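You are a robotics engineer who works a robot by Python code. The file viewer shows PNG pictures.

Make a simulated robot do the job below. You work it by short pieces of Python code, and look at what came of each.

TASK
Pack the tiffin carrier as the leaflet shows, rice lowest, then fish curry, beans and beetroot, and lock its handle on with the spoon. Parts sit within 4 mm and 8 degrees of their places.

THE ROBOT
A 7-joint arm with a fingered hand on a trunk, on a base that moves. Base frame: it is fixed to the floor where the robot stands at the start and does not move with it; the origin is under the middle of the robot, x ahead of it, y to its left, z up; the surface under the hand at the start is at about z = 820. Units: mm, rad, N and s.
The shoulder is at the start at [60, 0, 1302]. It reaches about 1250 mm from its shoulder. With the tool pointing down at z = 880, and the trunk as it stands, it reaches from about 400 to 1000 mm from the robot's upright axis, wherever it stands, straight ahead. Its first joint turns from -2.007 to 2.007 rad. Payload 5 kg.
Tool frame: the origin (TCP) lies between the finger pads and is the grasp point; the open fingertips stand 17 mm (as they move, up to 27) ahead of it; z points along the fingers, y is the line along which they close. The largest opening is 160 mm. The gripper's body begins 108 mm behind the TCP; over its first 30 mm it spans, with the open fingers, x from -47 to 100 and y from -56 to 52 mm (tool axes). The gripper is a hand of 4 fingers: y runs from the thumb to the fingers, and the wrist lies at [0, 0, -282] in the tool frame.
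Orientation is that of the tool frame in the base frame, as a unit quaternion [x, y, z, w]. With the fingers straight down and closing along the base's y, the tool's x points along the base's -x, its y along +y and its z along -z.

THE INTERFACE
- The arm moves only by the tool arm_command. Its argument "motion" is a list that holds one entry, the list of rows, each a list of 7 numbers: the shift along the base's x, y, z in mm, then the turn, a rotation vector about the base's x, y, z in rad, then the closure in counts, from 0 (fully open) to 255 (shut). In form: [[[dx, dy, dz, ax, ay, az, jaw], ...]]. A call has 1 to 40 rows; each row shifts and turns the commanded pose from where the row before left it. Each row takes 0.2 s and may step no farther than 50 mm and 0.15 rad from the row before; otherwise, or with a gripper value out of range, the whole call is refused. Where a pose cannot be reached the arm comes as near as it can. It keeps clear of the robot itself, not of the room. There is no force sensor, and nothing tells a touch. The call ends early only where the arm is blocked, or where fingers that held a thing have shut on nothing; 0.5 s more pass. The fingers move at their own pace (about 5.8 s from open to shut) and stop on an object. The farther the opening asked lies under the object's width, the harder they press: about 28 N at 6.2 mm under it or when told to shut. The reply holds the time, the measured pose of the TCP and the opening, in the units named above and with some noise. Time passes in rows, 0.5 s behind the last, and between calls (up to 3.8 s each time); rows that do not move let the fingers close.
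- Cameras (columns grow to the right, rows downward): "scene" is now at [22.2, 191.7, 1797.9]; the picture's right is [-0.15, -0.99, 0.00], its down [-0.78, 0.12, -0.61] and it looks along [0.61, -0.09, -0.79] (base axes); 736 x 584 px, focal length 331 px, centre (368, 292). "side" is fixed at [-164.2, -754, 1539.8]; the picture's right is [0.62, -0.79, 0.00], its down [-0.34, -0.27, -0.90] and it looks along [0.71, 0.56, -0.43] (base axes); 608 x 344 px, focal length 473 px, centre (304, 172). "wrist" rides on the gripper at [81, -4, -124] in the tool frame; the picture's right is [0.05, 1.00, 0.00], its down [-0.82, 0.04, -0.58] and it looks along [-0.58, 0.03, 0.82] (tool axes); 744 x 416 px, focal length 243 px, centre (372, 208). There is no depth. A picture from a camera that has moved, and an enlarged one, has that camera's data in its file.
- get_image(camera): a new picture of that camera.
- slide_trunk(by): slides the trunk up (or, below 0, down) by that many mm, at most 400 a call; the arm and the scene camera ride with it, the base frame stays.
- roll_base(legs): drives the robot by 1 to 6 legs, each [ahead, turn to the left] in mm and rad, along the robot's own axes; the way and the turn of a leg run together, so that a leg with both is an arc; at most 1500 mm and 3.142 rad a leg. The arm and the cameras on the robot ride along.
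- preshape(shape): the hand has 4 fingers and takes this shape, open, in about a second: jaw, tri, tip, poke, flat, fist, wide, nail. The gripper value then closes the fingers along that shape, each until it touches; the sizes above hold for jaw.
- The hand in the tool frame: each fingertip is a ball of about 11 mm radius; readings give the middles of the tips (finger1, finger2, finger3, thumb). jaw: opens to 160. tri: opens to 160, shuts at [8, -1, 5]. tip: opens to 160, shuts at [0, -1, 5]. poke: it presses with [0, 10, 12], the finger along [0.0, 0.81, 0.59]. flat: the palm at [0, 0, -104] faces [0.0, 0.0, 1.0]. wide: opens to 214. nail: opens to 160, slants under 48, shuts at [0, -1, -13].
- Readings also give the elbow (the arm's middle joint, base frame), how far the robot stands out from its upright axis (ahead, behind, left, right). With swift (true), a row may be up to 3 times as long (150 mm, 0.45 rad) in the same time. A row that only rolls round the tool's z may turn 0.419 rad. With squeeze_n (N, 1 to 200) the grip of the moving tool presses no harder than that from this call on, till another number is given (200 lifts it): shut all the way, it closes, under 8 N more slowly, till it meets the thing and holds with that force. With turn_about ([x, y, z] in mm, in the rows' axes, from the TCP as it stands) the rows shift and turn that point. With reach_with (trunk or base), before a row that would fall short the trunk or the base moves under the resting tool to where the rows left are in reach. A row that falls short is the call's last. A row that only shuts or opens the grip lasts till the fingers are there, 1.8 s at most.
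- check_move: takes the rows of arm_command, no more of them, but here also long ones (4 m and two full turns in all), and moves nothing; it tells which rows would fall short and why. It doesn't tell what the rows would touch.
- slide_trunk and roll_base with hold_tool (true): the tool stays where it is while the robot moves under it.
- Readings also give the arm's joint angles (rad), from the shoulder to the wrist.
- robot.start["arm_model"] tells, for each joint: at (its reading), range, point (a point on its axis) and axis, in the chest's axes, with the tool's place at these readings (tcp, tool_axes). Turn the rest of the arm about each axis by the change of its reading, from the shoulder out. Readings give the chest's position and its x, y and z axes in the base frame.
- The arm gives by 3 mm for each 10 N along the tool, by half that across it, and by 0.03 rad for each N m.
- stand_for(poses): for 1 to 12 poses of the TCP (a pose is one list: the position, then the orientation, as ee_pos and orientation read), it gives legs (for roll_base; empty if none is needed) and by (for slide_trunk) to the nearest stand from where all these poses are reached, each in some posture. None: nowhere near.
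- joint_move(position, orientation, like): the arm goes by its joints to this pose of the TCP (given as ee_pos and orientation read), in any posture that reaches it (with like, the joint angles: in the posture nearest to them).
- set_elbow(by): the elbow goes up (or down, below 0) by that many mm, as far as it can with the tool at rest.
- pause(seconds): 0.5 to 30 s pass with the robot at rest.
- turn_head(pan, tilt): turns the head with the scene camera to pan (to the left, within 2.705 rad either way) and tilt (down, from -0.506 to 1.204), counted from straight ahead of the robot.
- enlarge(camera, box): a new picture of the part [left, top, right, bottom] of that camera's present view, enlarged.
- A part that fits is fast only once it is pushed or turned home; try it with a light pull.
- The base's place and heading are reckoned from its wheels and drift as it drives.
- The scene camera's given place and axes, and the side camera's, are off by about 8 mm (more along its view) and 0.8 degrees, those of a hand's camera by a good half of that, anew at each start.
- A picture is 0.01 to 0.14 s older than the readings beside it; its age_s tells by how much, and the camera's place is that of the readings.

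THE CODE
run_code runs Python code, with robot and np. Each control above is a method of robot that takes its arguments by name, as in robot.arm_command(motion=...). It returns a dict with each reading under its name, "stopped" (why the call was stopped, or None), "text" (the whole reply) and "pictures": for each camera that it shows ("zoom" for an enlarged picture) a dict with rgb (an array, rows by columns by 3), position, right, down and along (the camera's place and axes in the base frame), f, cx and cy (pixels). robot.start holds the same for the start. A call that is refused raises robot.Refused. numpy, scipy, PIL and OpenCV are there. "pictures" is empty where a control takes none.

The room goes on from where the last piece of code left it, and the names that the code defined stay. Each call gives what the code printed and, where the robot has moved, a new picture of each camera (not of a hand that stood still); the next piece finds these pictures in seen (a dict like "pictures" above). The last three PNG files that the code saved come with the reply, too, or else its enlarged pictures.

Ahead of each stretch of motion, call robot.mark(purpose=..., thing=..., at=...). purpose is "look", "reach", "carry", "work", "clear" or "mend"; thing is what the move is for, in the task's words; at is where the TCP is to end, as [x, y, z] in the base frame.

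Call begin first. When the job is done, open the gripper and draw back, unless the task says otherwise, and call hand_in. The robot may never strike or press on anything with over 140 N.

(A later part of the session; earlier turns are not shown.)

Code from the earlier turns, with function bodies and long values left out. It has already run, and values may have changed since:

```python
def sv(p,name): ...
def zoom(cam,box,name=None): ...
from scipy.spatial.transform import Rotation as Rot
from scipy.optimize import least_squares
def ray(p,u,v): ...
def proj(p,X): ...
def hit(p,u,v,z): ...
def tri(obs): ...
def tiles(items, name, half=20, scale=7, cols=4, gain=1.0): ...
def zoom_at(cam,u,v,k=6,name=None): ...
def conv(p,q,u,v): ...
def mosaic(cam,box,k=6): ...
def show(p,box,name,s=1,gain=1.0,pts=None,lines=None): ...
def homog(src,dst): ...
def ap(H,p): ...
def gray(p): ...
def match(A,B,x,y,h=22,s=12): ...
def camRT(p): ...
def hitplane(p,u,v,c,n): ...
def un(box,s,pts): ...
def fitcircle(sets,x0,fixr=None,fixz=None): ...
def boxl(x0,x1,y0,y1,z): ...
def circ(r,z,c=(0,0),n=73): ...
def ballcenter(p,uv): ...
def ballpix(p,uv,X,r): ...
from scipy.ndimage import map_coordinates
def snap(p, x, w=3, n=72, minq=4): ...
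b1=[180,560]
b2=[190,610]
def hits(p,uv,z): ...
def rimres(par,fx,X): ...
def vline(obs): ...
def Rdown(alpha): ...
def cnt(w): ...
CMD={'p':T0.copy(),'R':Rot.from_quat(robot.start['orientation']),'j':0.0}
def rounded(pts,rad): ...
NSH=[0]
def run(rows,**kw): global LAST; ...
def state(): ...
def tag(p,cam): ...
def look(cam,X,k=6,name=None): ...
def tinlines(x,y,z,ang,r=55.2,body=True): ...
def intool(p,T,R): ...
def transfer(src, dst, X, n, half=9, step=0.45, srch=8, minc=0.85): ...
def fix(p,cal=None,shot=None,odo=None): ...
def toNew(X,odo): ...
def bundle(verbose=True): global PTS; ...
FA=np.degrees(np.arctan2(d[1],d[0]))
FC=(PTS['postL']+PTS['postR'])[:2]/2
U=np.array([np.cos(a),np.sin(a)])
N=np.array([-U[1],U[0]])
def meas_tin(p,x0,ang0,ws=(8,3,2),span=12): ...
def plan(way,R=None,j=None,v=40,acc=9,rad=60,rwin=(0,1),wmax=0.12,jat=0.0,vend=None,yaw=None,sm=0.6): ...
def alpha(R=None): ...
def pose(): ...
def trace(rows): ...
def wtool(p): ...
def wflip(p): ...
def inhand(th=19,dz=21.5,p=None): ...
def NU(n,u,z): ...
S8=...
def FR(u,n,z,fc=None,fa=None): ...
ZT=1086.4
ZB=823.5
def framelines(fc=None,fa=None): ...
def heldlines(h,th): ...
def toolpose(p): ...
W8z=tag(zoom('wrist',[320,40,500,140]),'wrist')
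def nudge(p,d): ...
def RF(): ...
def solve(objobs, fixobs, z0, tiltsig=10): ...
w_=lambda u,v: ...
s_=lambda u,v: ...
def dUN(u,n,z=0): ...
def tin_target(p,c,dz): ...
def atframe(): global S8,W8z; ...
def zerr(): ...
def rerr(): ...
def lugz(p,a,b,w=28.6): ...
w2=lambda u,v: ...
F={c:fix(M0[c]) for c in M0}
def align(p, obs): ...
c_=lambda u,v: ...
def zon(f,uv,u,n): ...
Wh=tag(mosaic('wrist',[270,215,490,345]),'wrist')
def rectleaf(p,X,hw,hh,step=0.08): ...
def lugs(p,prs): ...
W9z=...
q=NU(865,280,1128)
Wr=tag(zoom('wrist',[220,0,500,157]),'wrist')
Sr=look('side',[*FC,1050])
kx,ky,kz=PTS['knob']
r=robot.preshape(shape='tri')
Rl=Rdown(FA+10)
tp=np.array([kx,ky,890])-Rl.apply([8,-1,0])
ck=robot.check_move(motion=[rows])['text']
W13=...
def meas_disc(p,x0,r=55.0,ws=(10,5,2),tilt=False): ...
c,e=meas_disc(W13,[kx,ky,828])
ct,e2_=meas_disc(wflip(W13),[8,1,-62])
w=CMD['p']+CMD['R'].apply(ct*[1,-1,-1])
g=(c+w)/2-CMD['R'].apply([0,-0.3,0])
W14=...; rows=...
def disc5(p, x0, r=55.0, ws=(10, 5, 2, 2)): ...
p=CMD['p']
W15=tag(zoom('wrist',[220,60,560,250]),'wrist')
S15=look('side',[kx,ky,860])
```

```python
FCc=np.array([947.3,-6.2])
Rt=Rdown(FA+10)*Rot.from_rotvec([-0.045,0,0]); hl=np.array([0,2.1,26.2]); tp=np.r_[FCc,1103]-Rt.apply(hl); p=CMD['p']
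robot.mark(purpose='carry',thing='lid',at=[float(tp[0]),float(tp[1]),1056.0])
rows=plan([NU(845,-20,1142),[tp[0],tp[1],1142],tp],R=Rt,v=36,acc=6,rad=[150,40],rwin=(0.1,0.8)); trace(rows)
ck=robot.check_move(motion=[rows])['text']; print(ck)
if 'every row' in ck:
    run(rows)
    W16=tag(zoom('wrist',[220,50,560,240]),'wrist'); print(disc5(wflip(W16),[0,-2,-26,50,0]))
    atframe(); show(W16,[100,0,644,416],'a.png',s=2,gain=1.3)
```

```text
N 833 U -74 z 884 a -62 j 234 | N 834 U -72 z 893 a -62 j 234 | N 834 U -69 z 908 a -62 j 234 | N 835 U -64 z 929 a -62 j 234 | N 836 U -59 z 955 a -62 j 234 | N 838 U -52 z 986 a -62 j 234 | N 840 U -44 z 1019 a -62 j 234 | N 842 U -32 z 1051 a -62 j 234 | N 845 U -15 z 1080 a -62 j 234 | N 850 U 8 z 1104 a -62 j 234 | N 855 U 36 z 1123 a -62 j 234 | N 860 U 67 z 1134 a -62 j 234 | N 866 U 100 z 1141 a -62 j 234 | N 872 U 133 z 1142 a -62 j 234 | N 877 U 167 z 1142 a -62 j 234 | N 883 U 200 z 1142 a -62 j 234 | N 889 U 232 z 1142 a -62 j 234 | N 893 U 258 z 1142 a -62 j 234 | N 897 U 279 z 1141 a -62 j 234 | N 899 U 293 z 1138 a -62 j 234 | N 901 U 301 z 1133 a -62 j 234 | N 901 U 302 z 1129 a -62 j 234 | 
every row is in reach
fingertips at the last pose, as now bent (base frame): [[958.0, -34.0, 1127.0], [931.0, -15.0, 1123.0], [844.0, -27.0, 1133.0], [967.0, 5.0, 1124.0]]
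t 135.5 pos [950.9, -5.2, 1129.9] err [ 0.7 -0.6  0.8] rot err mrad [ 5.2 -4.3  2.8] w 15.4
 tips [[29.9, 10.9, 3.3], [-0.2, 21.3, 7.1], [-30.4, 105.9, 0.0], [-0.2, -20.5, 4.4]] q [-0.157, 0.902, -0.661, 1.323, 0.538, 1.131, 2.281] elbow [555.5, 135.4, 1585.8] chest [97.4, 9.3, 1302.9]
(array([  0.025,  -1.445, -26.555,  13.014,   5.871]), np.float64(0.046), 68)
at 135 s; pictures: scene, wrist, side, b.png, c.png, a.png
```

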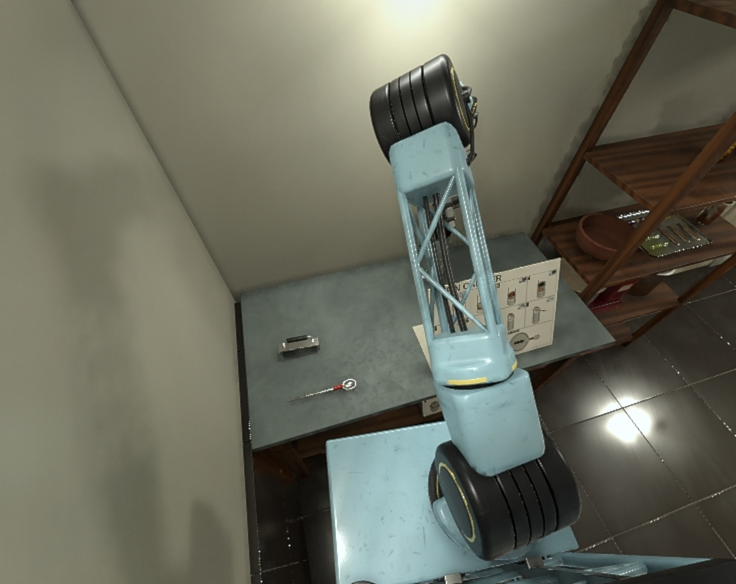

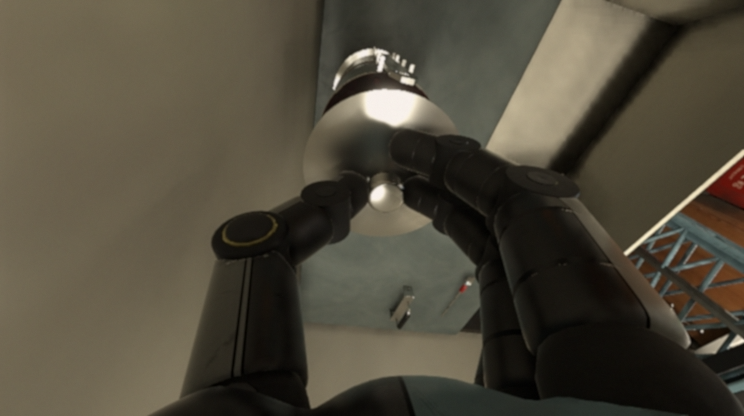

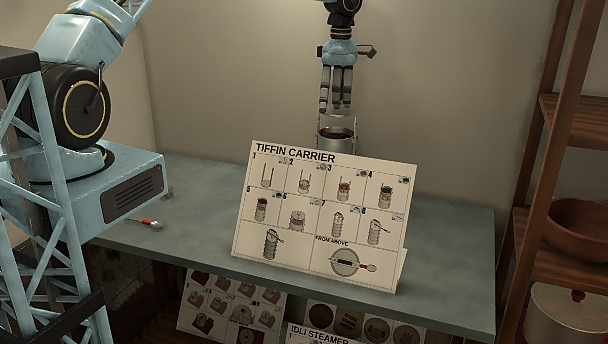

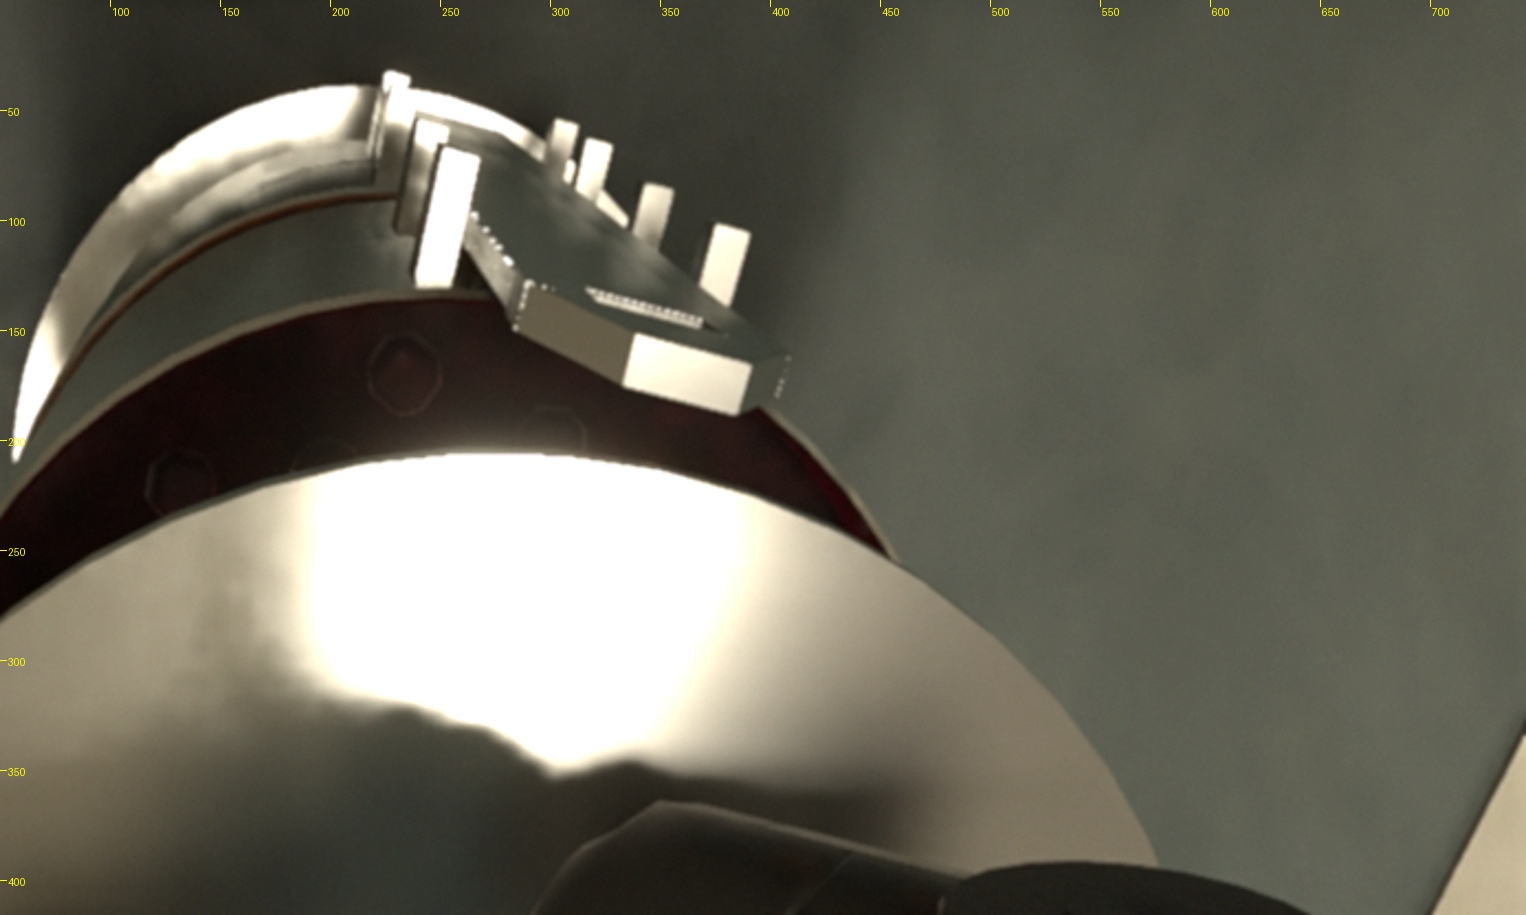

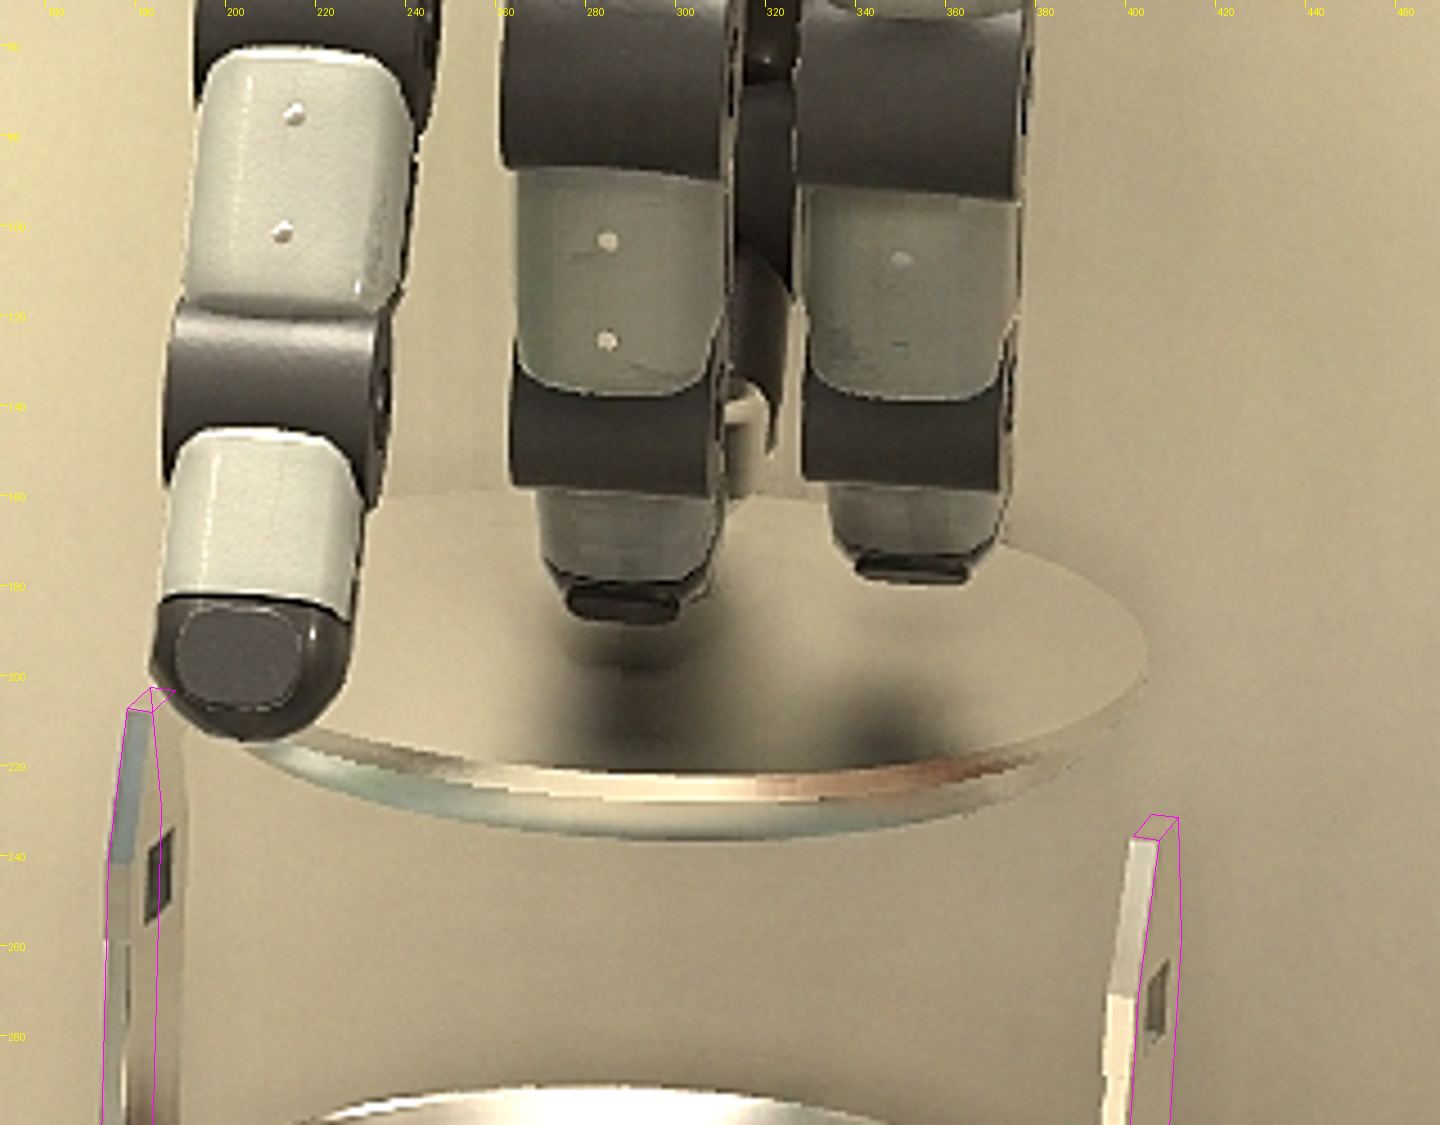

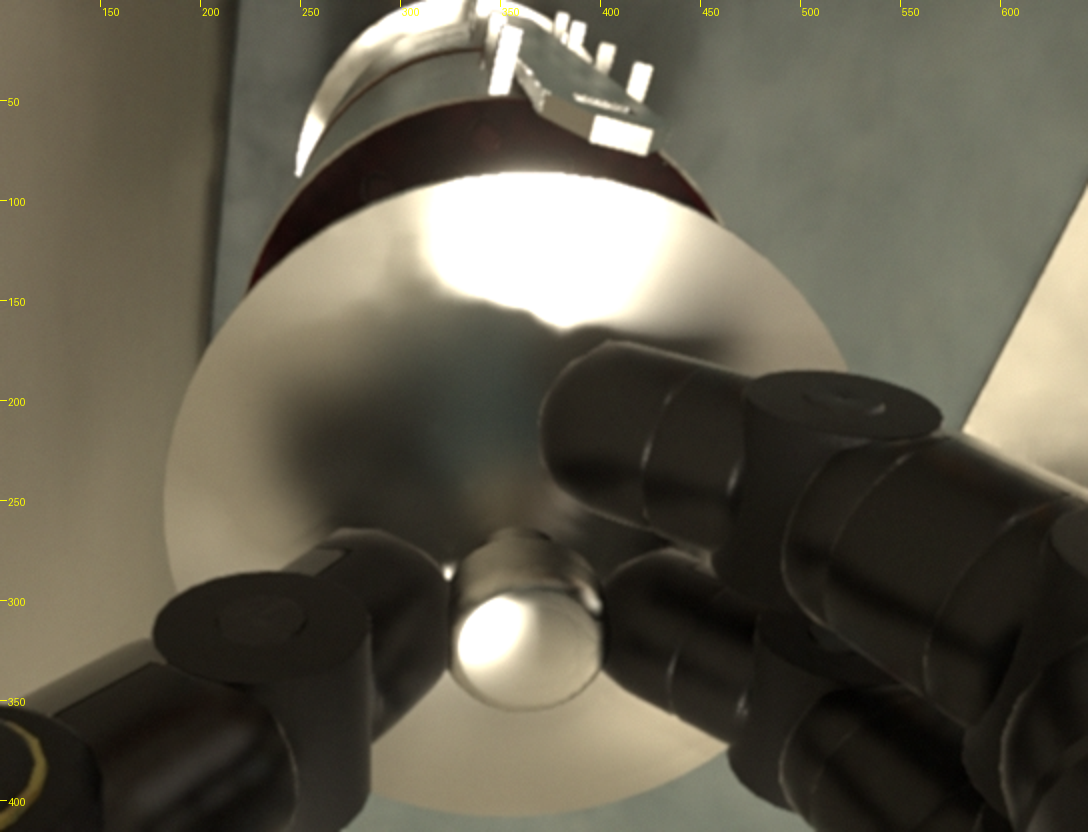

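```python
def alignd(p,obs,st=1.5,sr=5):
    f=fix(p); s=least_squares(lambda d:np.r_[np.concatenate([proj(nudge(f,d),X)[0]-uv for uv,X in obs]),d[:3]/st,d[3:]/sr],np.zeros(6)); return s.x,s.fun[:-6].round(1)
ob=[(w_(637,332),FR(59.5,4,ZT)),(w_(753,364),FR(59.5,-4,ZT)),(w_(737,416),FR(56.5,-4,ZT)),(w_(622,385),FR(56.5,4,ZT)),(w_(417,111),FR(59.5,9,ZB+1)),(w_(503,133),FR(59.5,-9,ZB+1))]
d,e=alignd(W8z,ob); print(d,e)
xl=disc5(wflip(W16),[0,-2,-26,20,0])[0]
def tool2world(p,d,X):
    a=fix(wtool(p)); b=nudge(fix(p),d); A=np.stack([a['right'],a['down'],a['along']],1); B=np.stack([b['right'],b['down'],b['along']],1)
    return (np.atleast_2d(X)-a['position'])@A@B.T+b['position']
def toFR(X): X=np.atleast_2d(X); return np.c_[(X[:,:2]-FC)@U,(X[:,:2]-FC)@N,X[:,2]]
cl=(circ(55,0)@Rot.from_rotvec([xl[3]/1000,xl[4]/1000,0]).as_matrix().T+xl[:3])*[1,-1,-1]
cw=tool2world(W16,d,cl); q=toFR(cw[:-1]); print('lid centre',q.mean(0),'slope u,n',np.linalg.lstsq(np.c_[q[:,:2],np.ones(len(q))],q[:,2],rcond=None)[0][:2]*1000)
f=nudge(fix(W8z),d); print('top lug',toFR(hits(f,[w_(443,145),w_(751,233)],1022.6).mean(0)))
print('tin rim',toFR(fitcircle([(f,[w_(0,518),w_(100,410),w_(250,323),w_(400,290),w_(830,466),w_(899,560)])],[*FC,1027.6,55],fixr=55.1,fixz=1027.6)[0][:3]))
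show(S8,[150,50,470,344],'c.png',s=4.5,gain=2,lines=[proj(fix(S8),l) for l in [cw]])
```

```text
[ 1.68   0.347 -0.359  3.468 -7.445 -0.252] [ 0.1  1.3 -0.9  0.4 -0.2 -1.3  0.9 -0.5 -4.8 -1.6  4.5  1.7]
lid centre [  -0.874    0.8   1102.506] slope u,n [ -3.085 -18.876]
top lug [[  64.131    0.66  1022.6  ]]
tin rim [[  -0.012    0.531 1027.6  ]]
at 135 s; pictures: c.png
```

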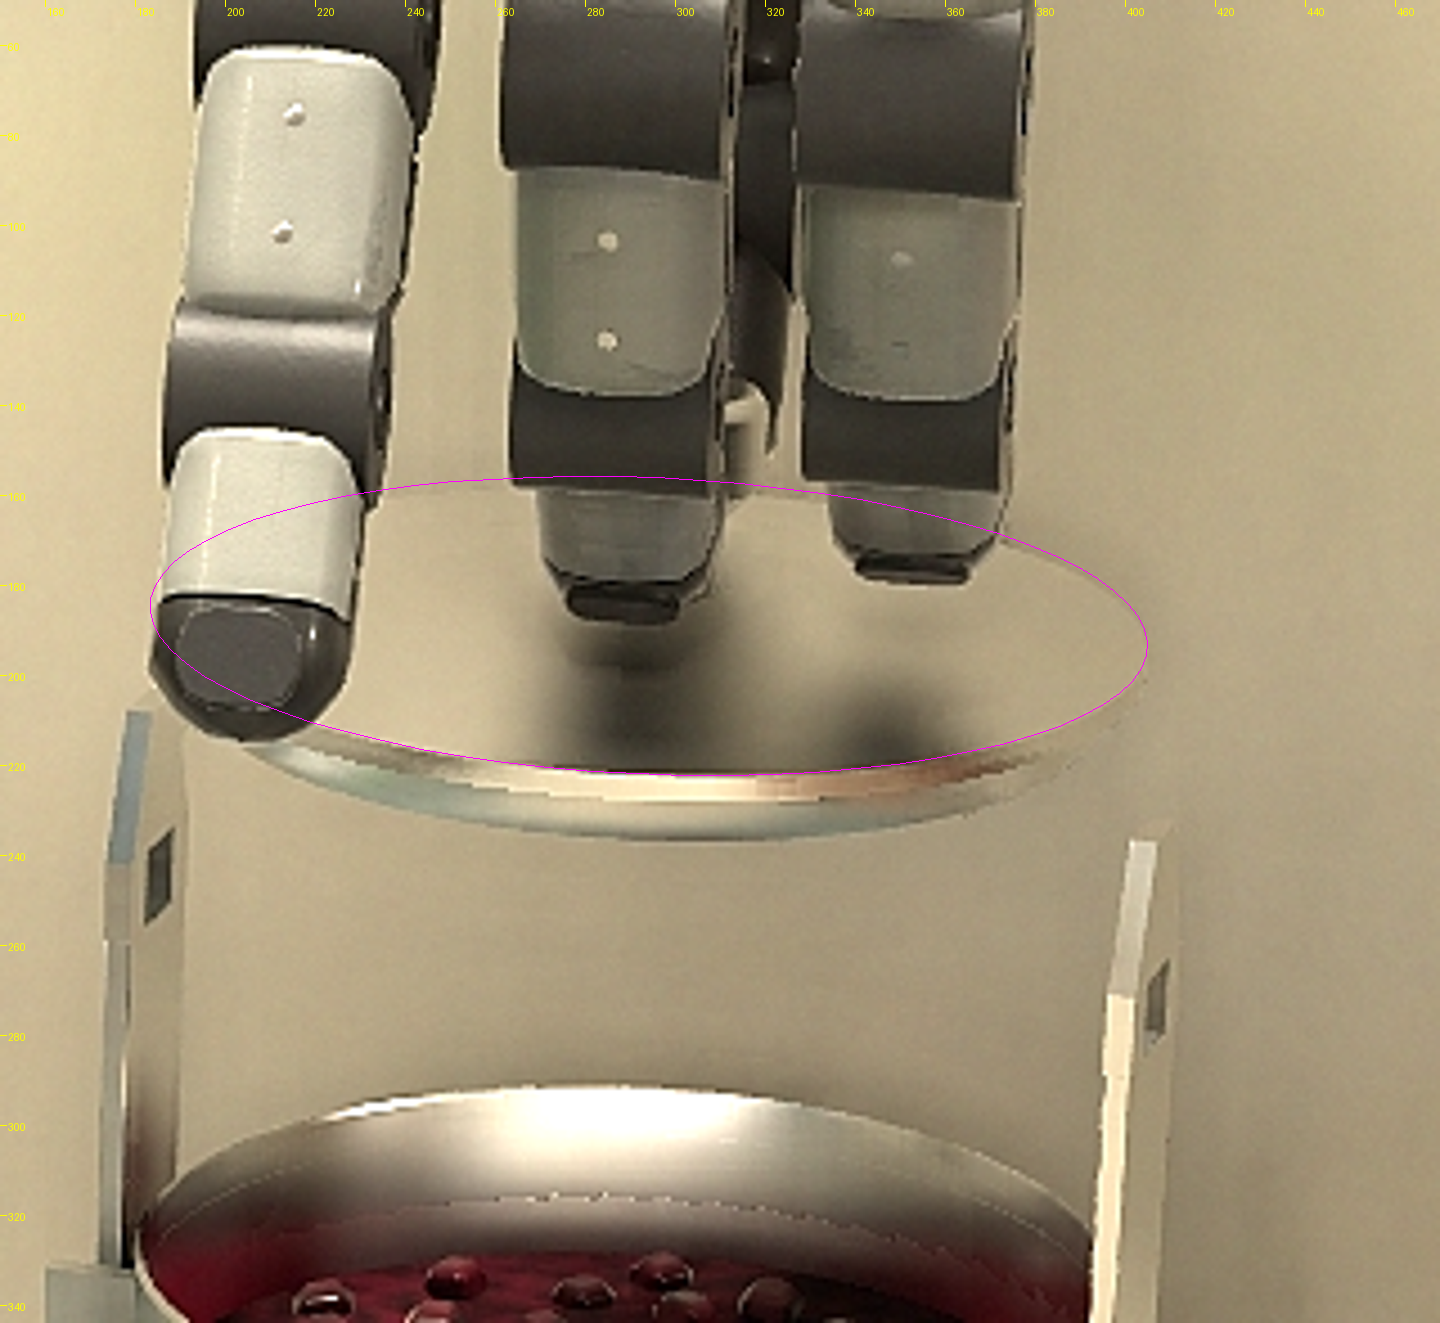

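```python
hl=np.array([0,1.45,26.5]); c0=CMD['p']+CMD['R'].apply(hl); Rt=CMD['R']*Rot.from_rotvec([0.022,0,0])
p=c0+dUN(0.8,-0.3)-Rt.apply(hl); zf=p[2]-72.3
robot.mark(purpose='carry',thing='lid',at=[float(p[0]),float(p[1]),float(zf)])
run(plan([[p[0],p[1],p[2]-3],[p[0],p[1],zf]],R=Rt,v=9,acc=2.5,vend=1.8,rad=1.5,rwin=(0,0.4)))
W17=tag(zoom('wrist',[220,50,560,240]),'wrist'); print(disc5(wflip(W17),[0,-2,-26,20,0]))
S9=look('side',[*FC,1050]); show(S9,[150,60,490,344],'c.png',s=4,gain=2,lines=[proj(fix(S9),l) for l in [circ(55,1030.6,FC)]])
show(W17,[100,0,644,416],'a.png',s=2,gain=1.3)
```

```text
t 138.0 pos [949.8, -6.0, 1057.2] err [ 0.2 -0.2  0.4] rot err mrad [ 3.3 -1.7  0.1] w 15.5
 tips [[29.9, 10.9, 3.3], [-0.2, 21.3, 7.1], [-30.4, 105.9, 0.0], [-0.2, -20.5, 4.4]] q [-0.148, 0.969, -0.637, 1.37, 0.604, 1.019, 2.234] elbow [570.2, 141.7, 1557.7] chest [97.5, 9.4, 1303.0]
(array([  0.148,  -1.517, -25.941,  20.99 ,  -1.968]), np.float64(0.07), 61)
at 138 s; pictures: scene, wrist, side, c.png, a.png
```

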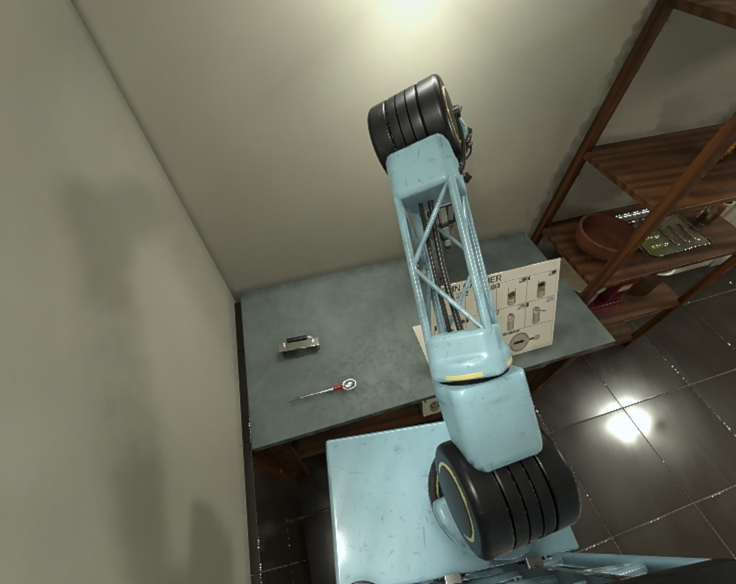

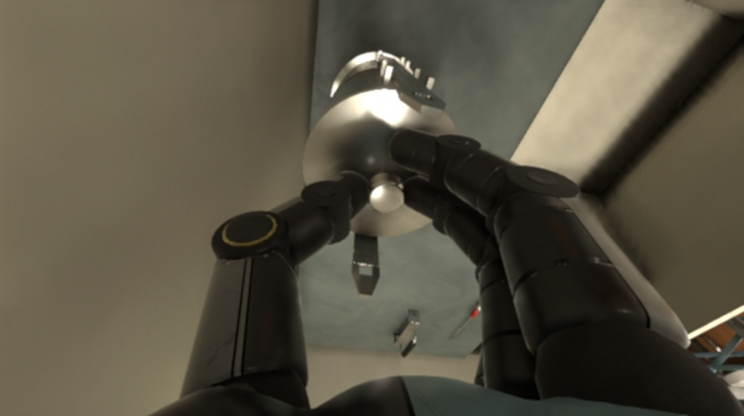

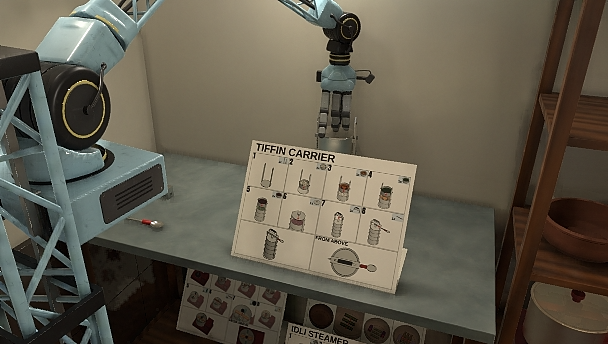

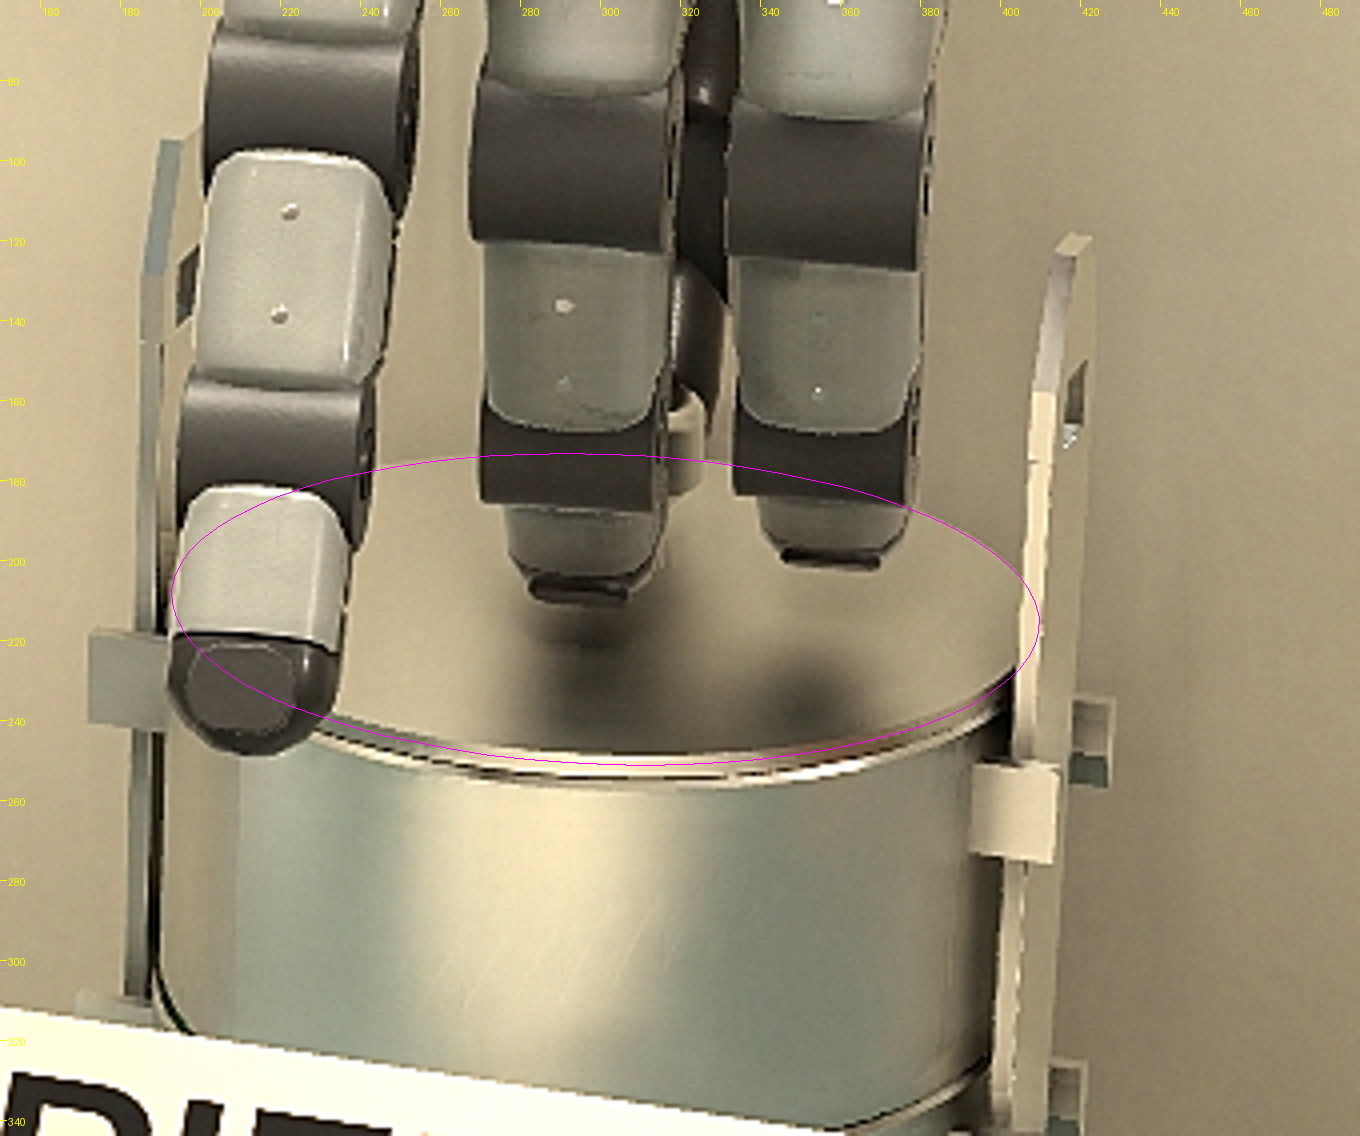

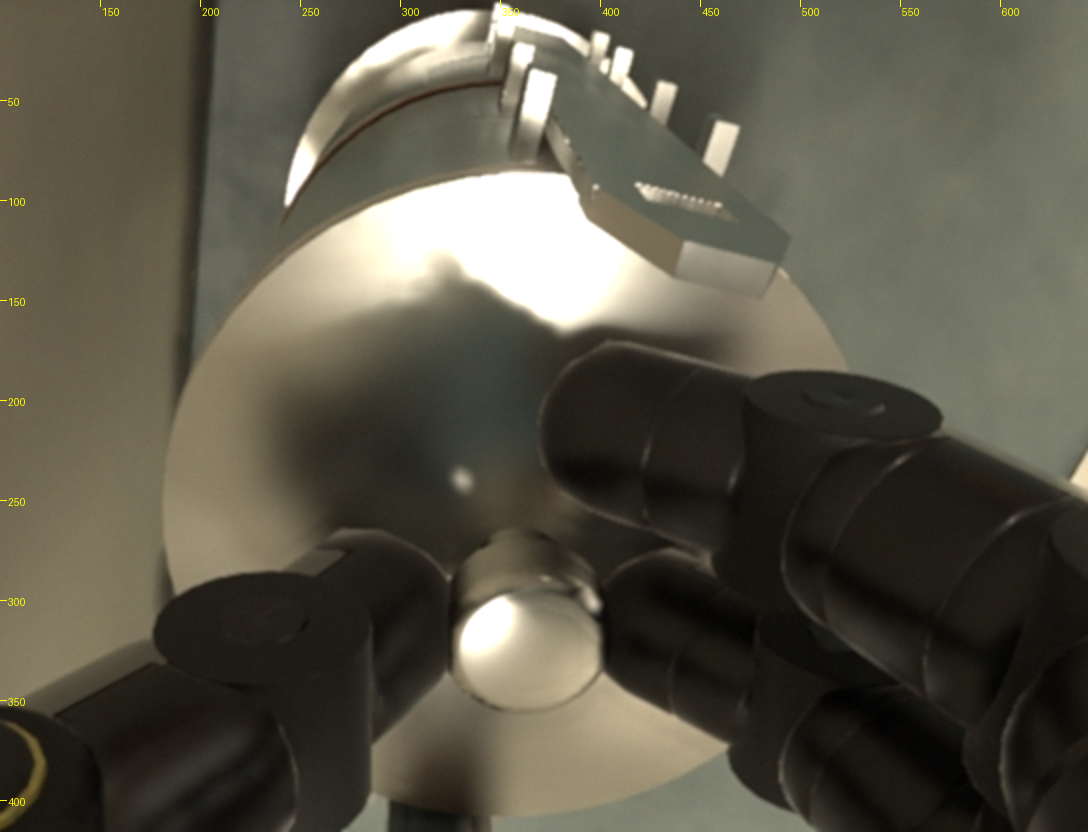

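```python
p=CMD['p']; q=NU(865,280,1122)
robot.mark(purpose='clear',thing='lid',at=[float(v) for v in q])
run([[0,0,-0.4,0,0,0,CMD['j']],[0,0,0,0,0,0,cnt(38)]])
run(plan([[p[0],p[1],1120],q],R=Rdown(FA+8),v=20,acc=6,vend=8,rad=14,rwin=(0.3,1)))
Sr=look('side',[*FC,1050]); show(Sr,[150,60,490,344],'c.png',s=4,gain=2,lines=[proj(fix(Sr),l) for l in [circ(55,1030.6,FC)]])
HC=(PTS['H_br']+PTS['H_fl'])/2; d_=PTS['H_fr']-PTS['H_fl']; HA=np.degrees(np.arctan2(d_[1],d_[0])); print(HC,HA)
robot.mark(purpose='reach',thing='handle',at=[float(HC[0]),float(HC[1]),895.0])
r=robot.preshape(shape='jaw'); LAST=r; NSH[0]+=1; CMD['j']=0.0
rows=plan([NU(735,-100,1090),[HC[0],HC[1],975],[HC[0],HC[1],928]],R=Rdown(HA),j=cnt(40),rad=[150,40],v=38,acc=8); trace(rows)
ck=robot.check_move(motion=[rows])['text']; print(ck)
if 'every row' in ck:
    run(rows)
    W18=tag(zoom('wrist',[240,60,540,228]),'wrist'); S18=look('side',[HC[0],HC[1],880])
    show(W18,[150,0,600,416],'a.png',s=3,gain=1.3); show(S18,[100,0,520,344],'b.png',s=3,gain=2)
```

```text
t 139.5 pos [950.2, -5.4, 1056.5] err [0.6 0.4 0.1] rot err mrad [ 3.3 -1.7  0.1] w 38.6
 tips [[29.9, 28.8, 6.0], [0.1, 29.9, 4.8], [-30.1, 123.0, -13.3], [0.3, -31.7, 3.8]] q [-0.148, 0.97, -0.637, 1.37, 0.604, 1.016, 2.234] elbow [571.7, 145.8, 1556.3] chest [97.4, 9.2, 1303.0]
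t 141.4 pos [909.4, 5.1, 1121.4] err [ 0.2  0.3 -0.6] rot err mrad [-2.1 -3.4  0.1] w 38.2
 tips [[30.6, 28.7, 7.0], [0.1, 29.9, 4.8], [-30.3, 124.1, -14.5], [0.3, -31.7, 3.8]] q [-0.22, 0.822, -0.679, 1.513, 0.574, 1.009, 2.26] elbow [524.0, 148.7, 1617.8] chest [97.2, 9.1, 1303.0]
[585.036 432.281 855.566] -75.88301614165066
N 863 U 275 z 1122 a -64 j 191 | N 859 U 262 z 1121 a -64 j 191 | N 852 U 243 z 1119 a -65 j 191 | N 843 U 216 z 1117 a -65 j 191 | N 831 U 181 z 1114 a -66 j 191 | N 819 U 146 z 1111 a -67 j 191 | N 807 U 112 z 1108 a -67 j 191 | N 796 U 77 z 1105 a -68 j 191 | N 784 U 42 z 1102 a -69 j 191 | N 772 U 7 z 1098 a -69 j 191 | N 760 U -27 z 1093 a -70 j 191 | N 748 U -61 z 1085 a -71 j 191 | N 737 U -94 z 1074 a -72 j 191 | N 726 U -126 z 1059 a -72 j 191 | N 716 U -156 z 1039 a -73 j 191 | N 707 U -182 z 1016 a -74 j 191 | N 698 U -208 z 991 a -74 j 191 | N 693 U -222 z 967 a -75 j 191 | N 691 U -227 z 947 a -75 j 191 | N 691 U -227 z 933 a -76 j 191 | N 691 U -227 z 928 a -76 j 191 | 
every row is in reach
fingertips at the last pose, as now bent (base frame): [[506.0, 382.0, 921.0], [501.0, 411.0, 921.0], [489.0, 439.0, 922.0], [673.0, 455.0, 922.0]]
t 147.0 pos [586.2, 433.3, 928.8] err [1.2 1.  0.8] rot err mrad [-4.4  0.9  0.2] w 41.2
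 tips [[29.7, 31.1, 6.0], [0.3, 30.9, 5.2], [-30.1, 30.4, 6.0], [0.2, -32.7, 4.3]] q [-1.063, 0.911, -0.614, 1.974, 0.967, 0.585, 2.861] elbow [309.9, 409.7, 1582.0] chest [97.3, 9.5, 1303.1]
at 147 s; pictures: scene, wrist, side, c.png, a.png, b.png
```

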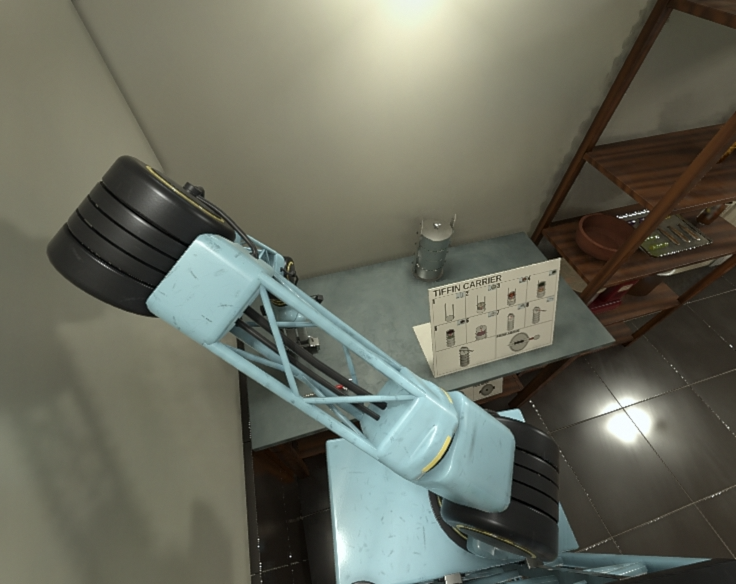

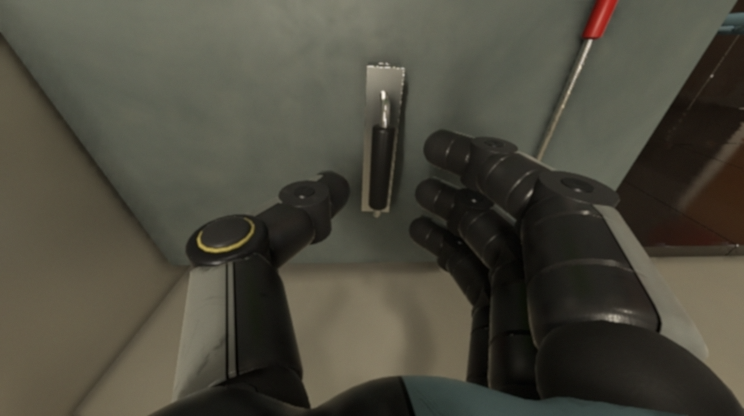

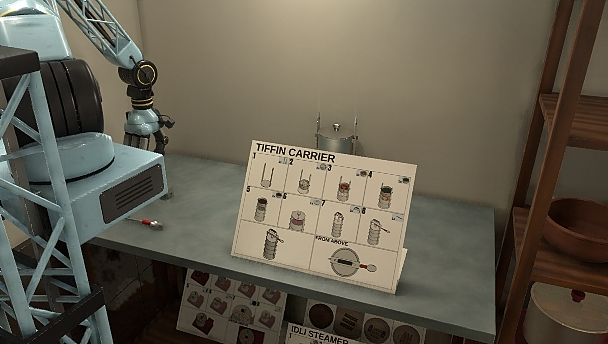

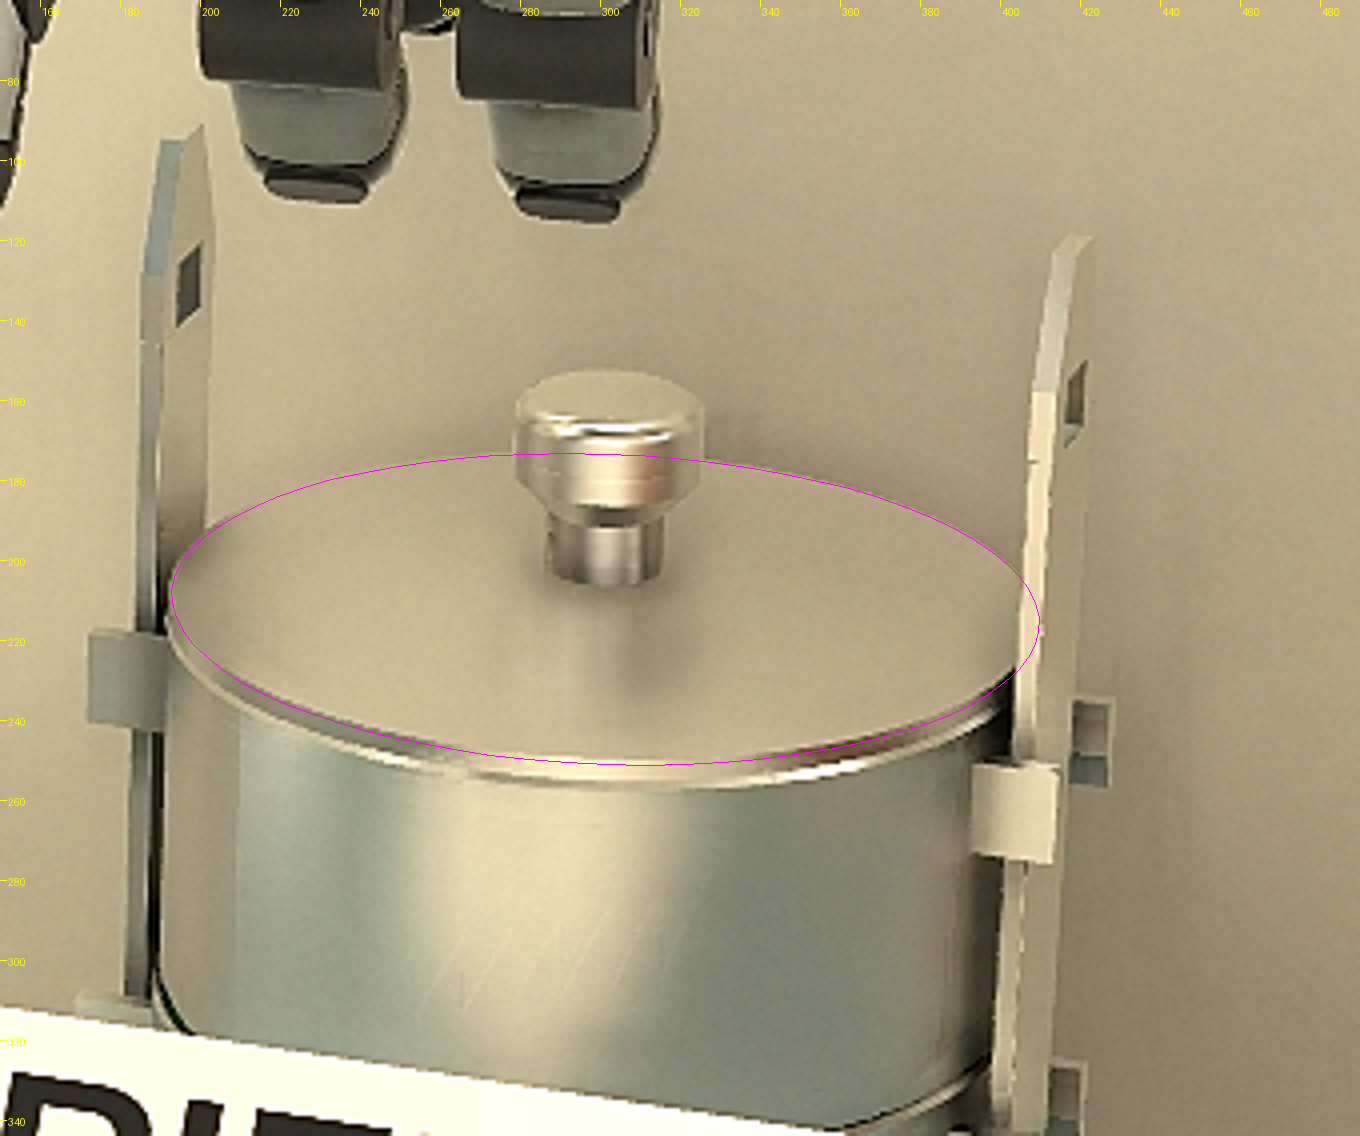

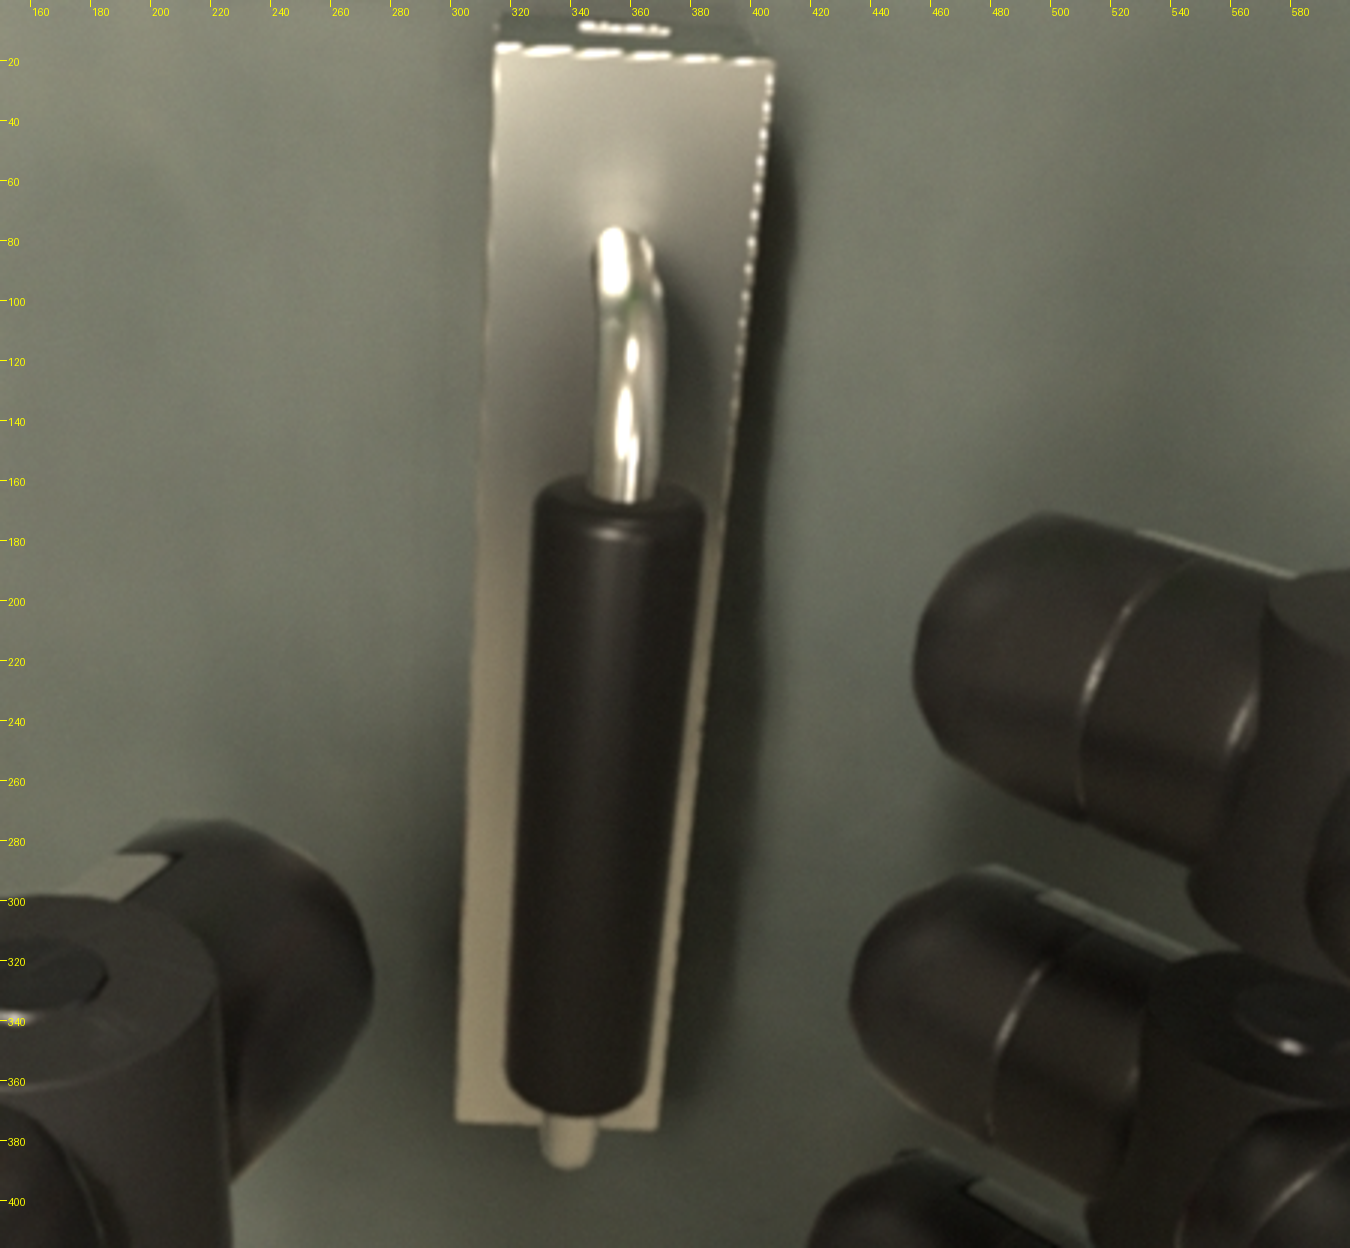

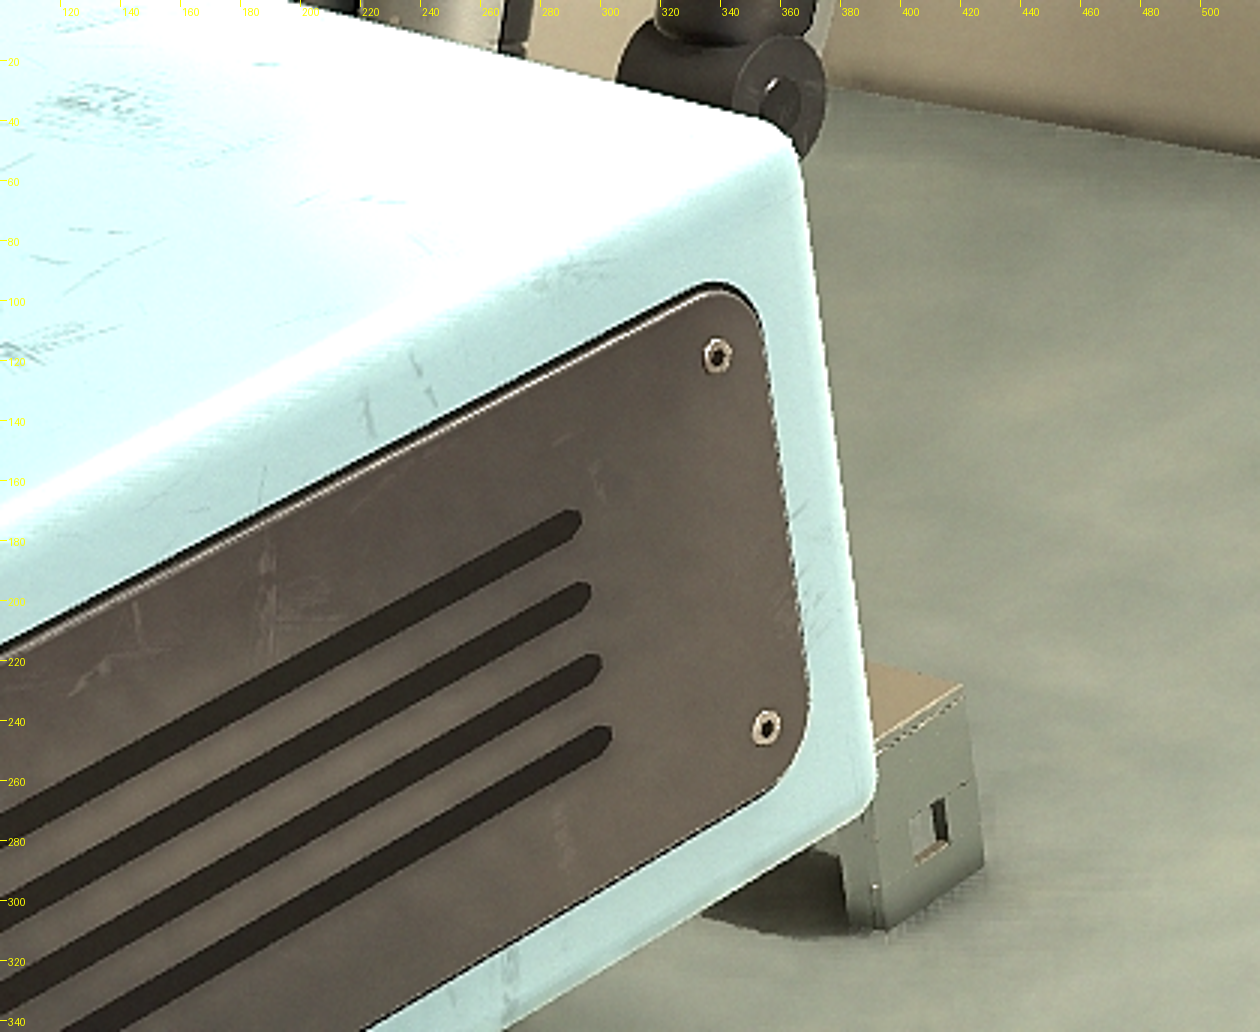

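```python
Wsp=tag(mosaic('wrist',[520,0,640,170]),'wrist')
hc=un([150,0],3,[(494,42),(775,59),(658,1130),(455,1121)])
A=hits(fix(W18),hc,855.6); print(A,A.mean(0),np.linalg.norm(A[0]-A[1]),np.linalg.norm(A[1]-A[2]))
HM=np.array([(62.6,13.3,0),(62.6,-13.3,0),(-62.6,-13.3,0),(-62.6,13.3,0)])
def pnp(f,obs,x0,sig=(1e3,1e3,1e3)):
    s=least_squares(lambda x:np.r_[np.concatenate([proj(f,Rot.from_rotvec(x[3:]/1000).apply(X)+x[:3])[0]-uv for uv,X in obs]),(x[3:]-x0[3:])/np.array(sig)],np.array(x0,float)); return s.x,s.fun[:-3].round(1)
xt,e=pnp(fix(wflip(W18)),list(zip(hc,HM)),np.array([0,0,-72,0,0,0.]),sig=(4,4,1e3)); print(xt,e)
w=CMD['p']+CMD['R'].apply(xt[:3]*[1,-1,-1]); print(w)
ge=tri([(F['scene'],*un(b1,2.4,(793,724))),(F['side'],*un(b2,4,(692,578))),(fix(Wh),228/1.1,556/1.1)]); print('grip end',ge)
print('grip dia',np.linalg.norm(np.diff(hits(fix(W18),un([150,0],3,[(524,750),(677,756)]),890.1),axis=0)))
g=(w+A.mean(0))/2; gz=g[2]+34.5+5.0
if np.linalg.norm(g-HC)<3:
    robot.mark(purpose='reach',thing='handle',at=[float(g[0]),float(g[1]),float(gz)])
    rows=plan([[g[0],g[1],918],[g[0],g[1],gz]],R=Rot.from_rotvec([0,0,xt[5]/1000])*CMD['R'],v=11,acc=5,rad=5,j=cnt(29))
    run(rows+[[0,0,0,0,0,0,cnt(29)],[0,0,0,0,0,0,cnt(3)]],squeeze_n=14)
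    W19=tag(zoom('wrist',[230,62,550,242]),'wrist'); show(W19,[150,0,600,416],'a.png',s=3,gain=1.5)
```

```text
[[614.765 375.46  855.6  ]
 [589.01  368.939 855.6  ]
 [557.812 490.235 855.6  ]
 [584.241 496.931 855.6  ]] [586.457 432.891 855.6  ] 26.568487102337254 125.24364958423025
[ -0.495   0.515 -72.154   0.004   0.12   -1.617] [-0.2  0.   0.2 -0.1 -0.8  0.   0.8  0. ]
[585.415 432.887 855.846]
grip end (array([592.904, 401.55 , 890.448]), [1.1, 0.4, 0.8])
grip dia 14.771552159154956
t 150.0 pos [584.6, 434.5, 895.0] err [-1.3  1.6 -0.2] rot err mrad [-4.4  0.9  1.8] w 13.8
 tips [[29.7, 16.2, 6.1], [-0.1, 15.8, 6.0], [-29.6, 15.7, 6.1], [-0.4, -19.0, 4.0]] q [-1.03, 0.958, -0.565, 1.958, 1.009, 0.543, 2.826] elbow [326.2, 415.8, 1557.4] chest [97.3, 9.6, 1303.1]
at 150 s; pictures: scene, wrist, side, a.png
```

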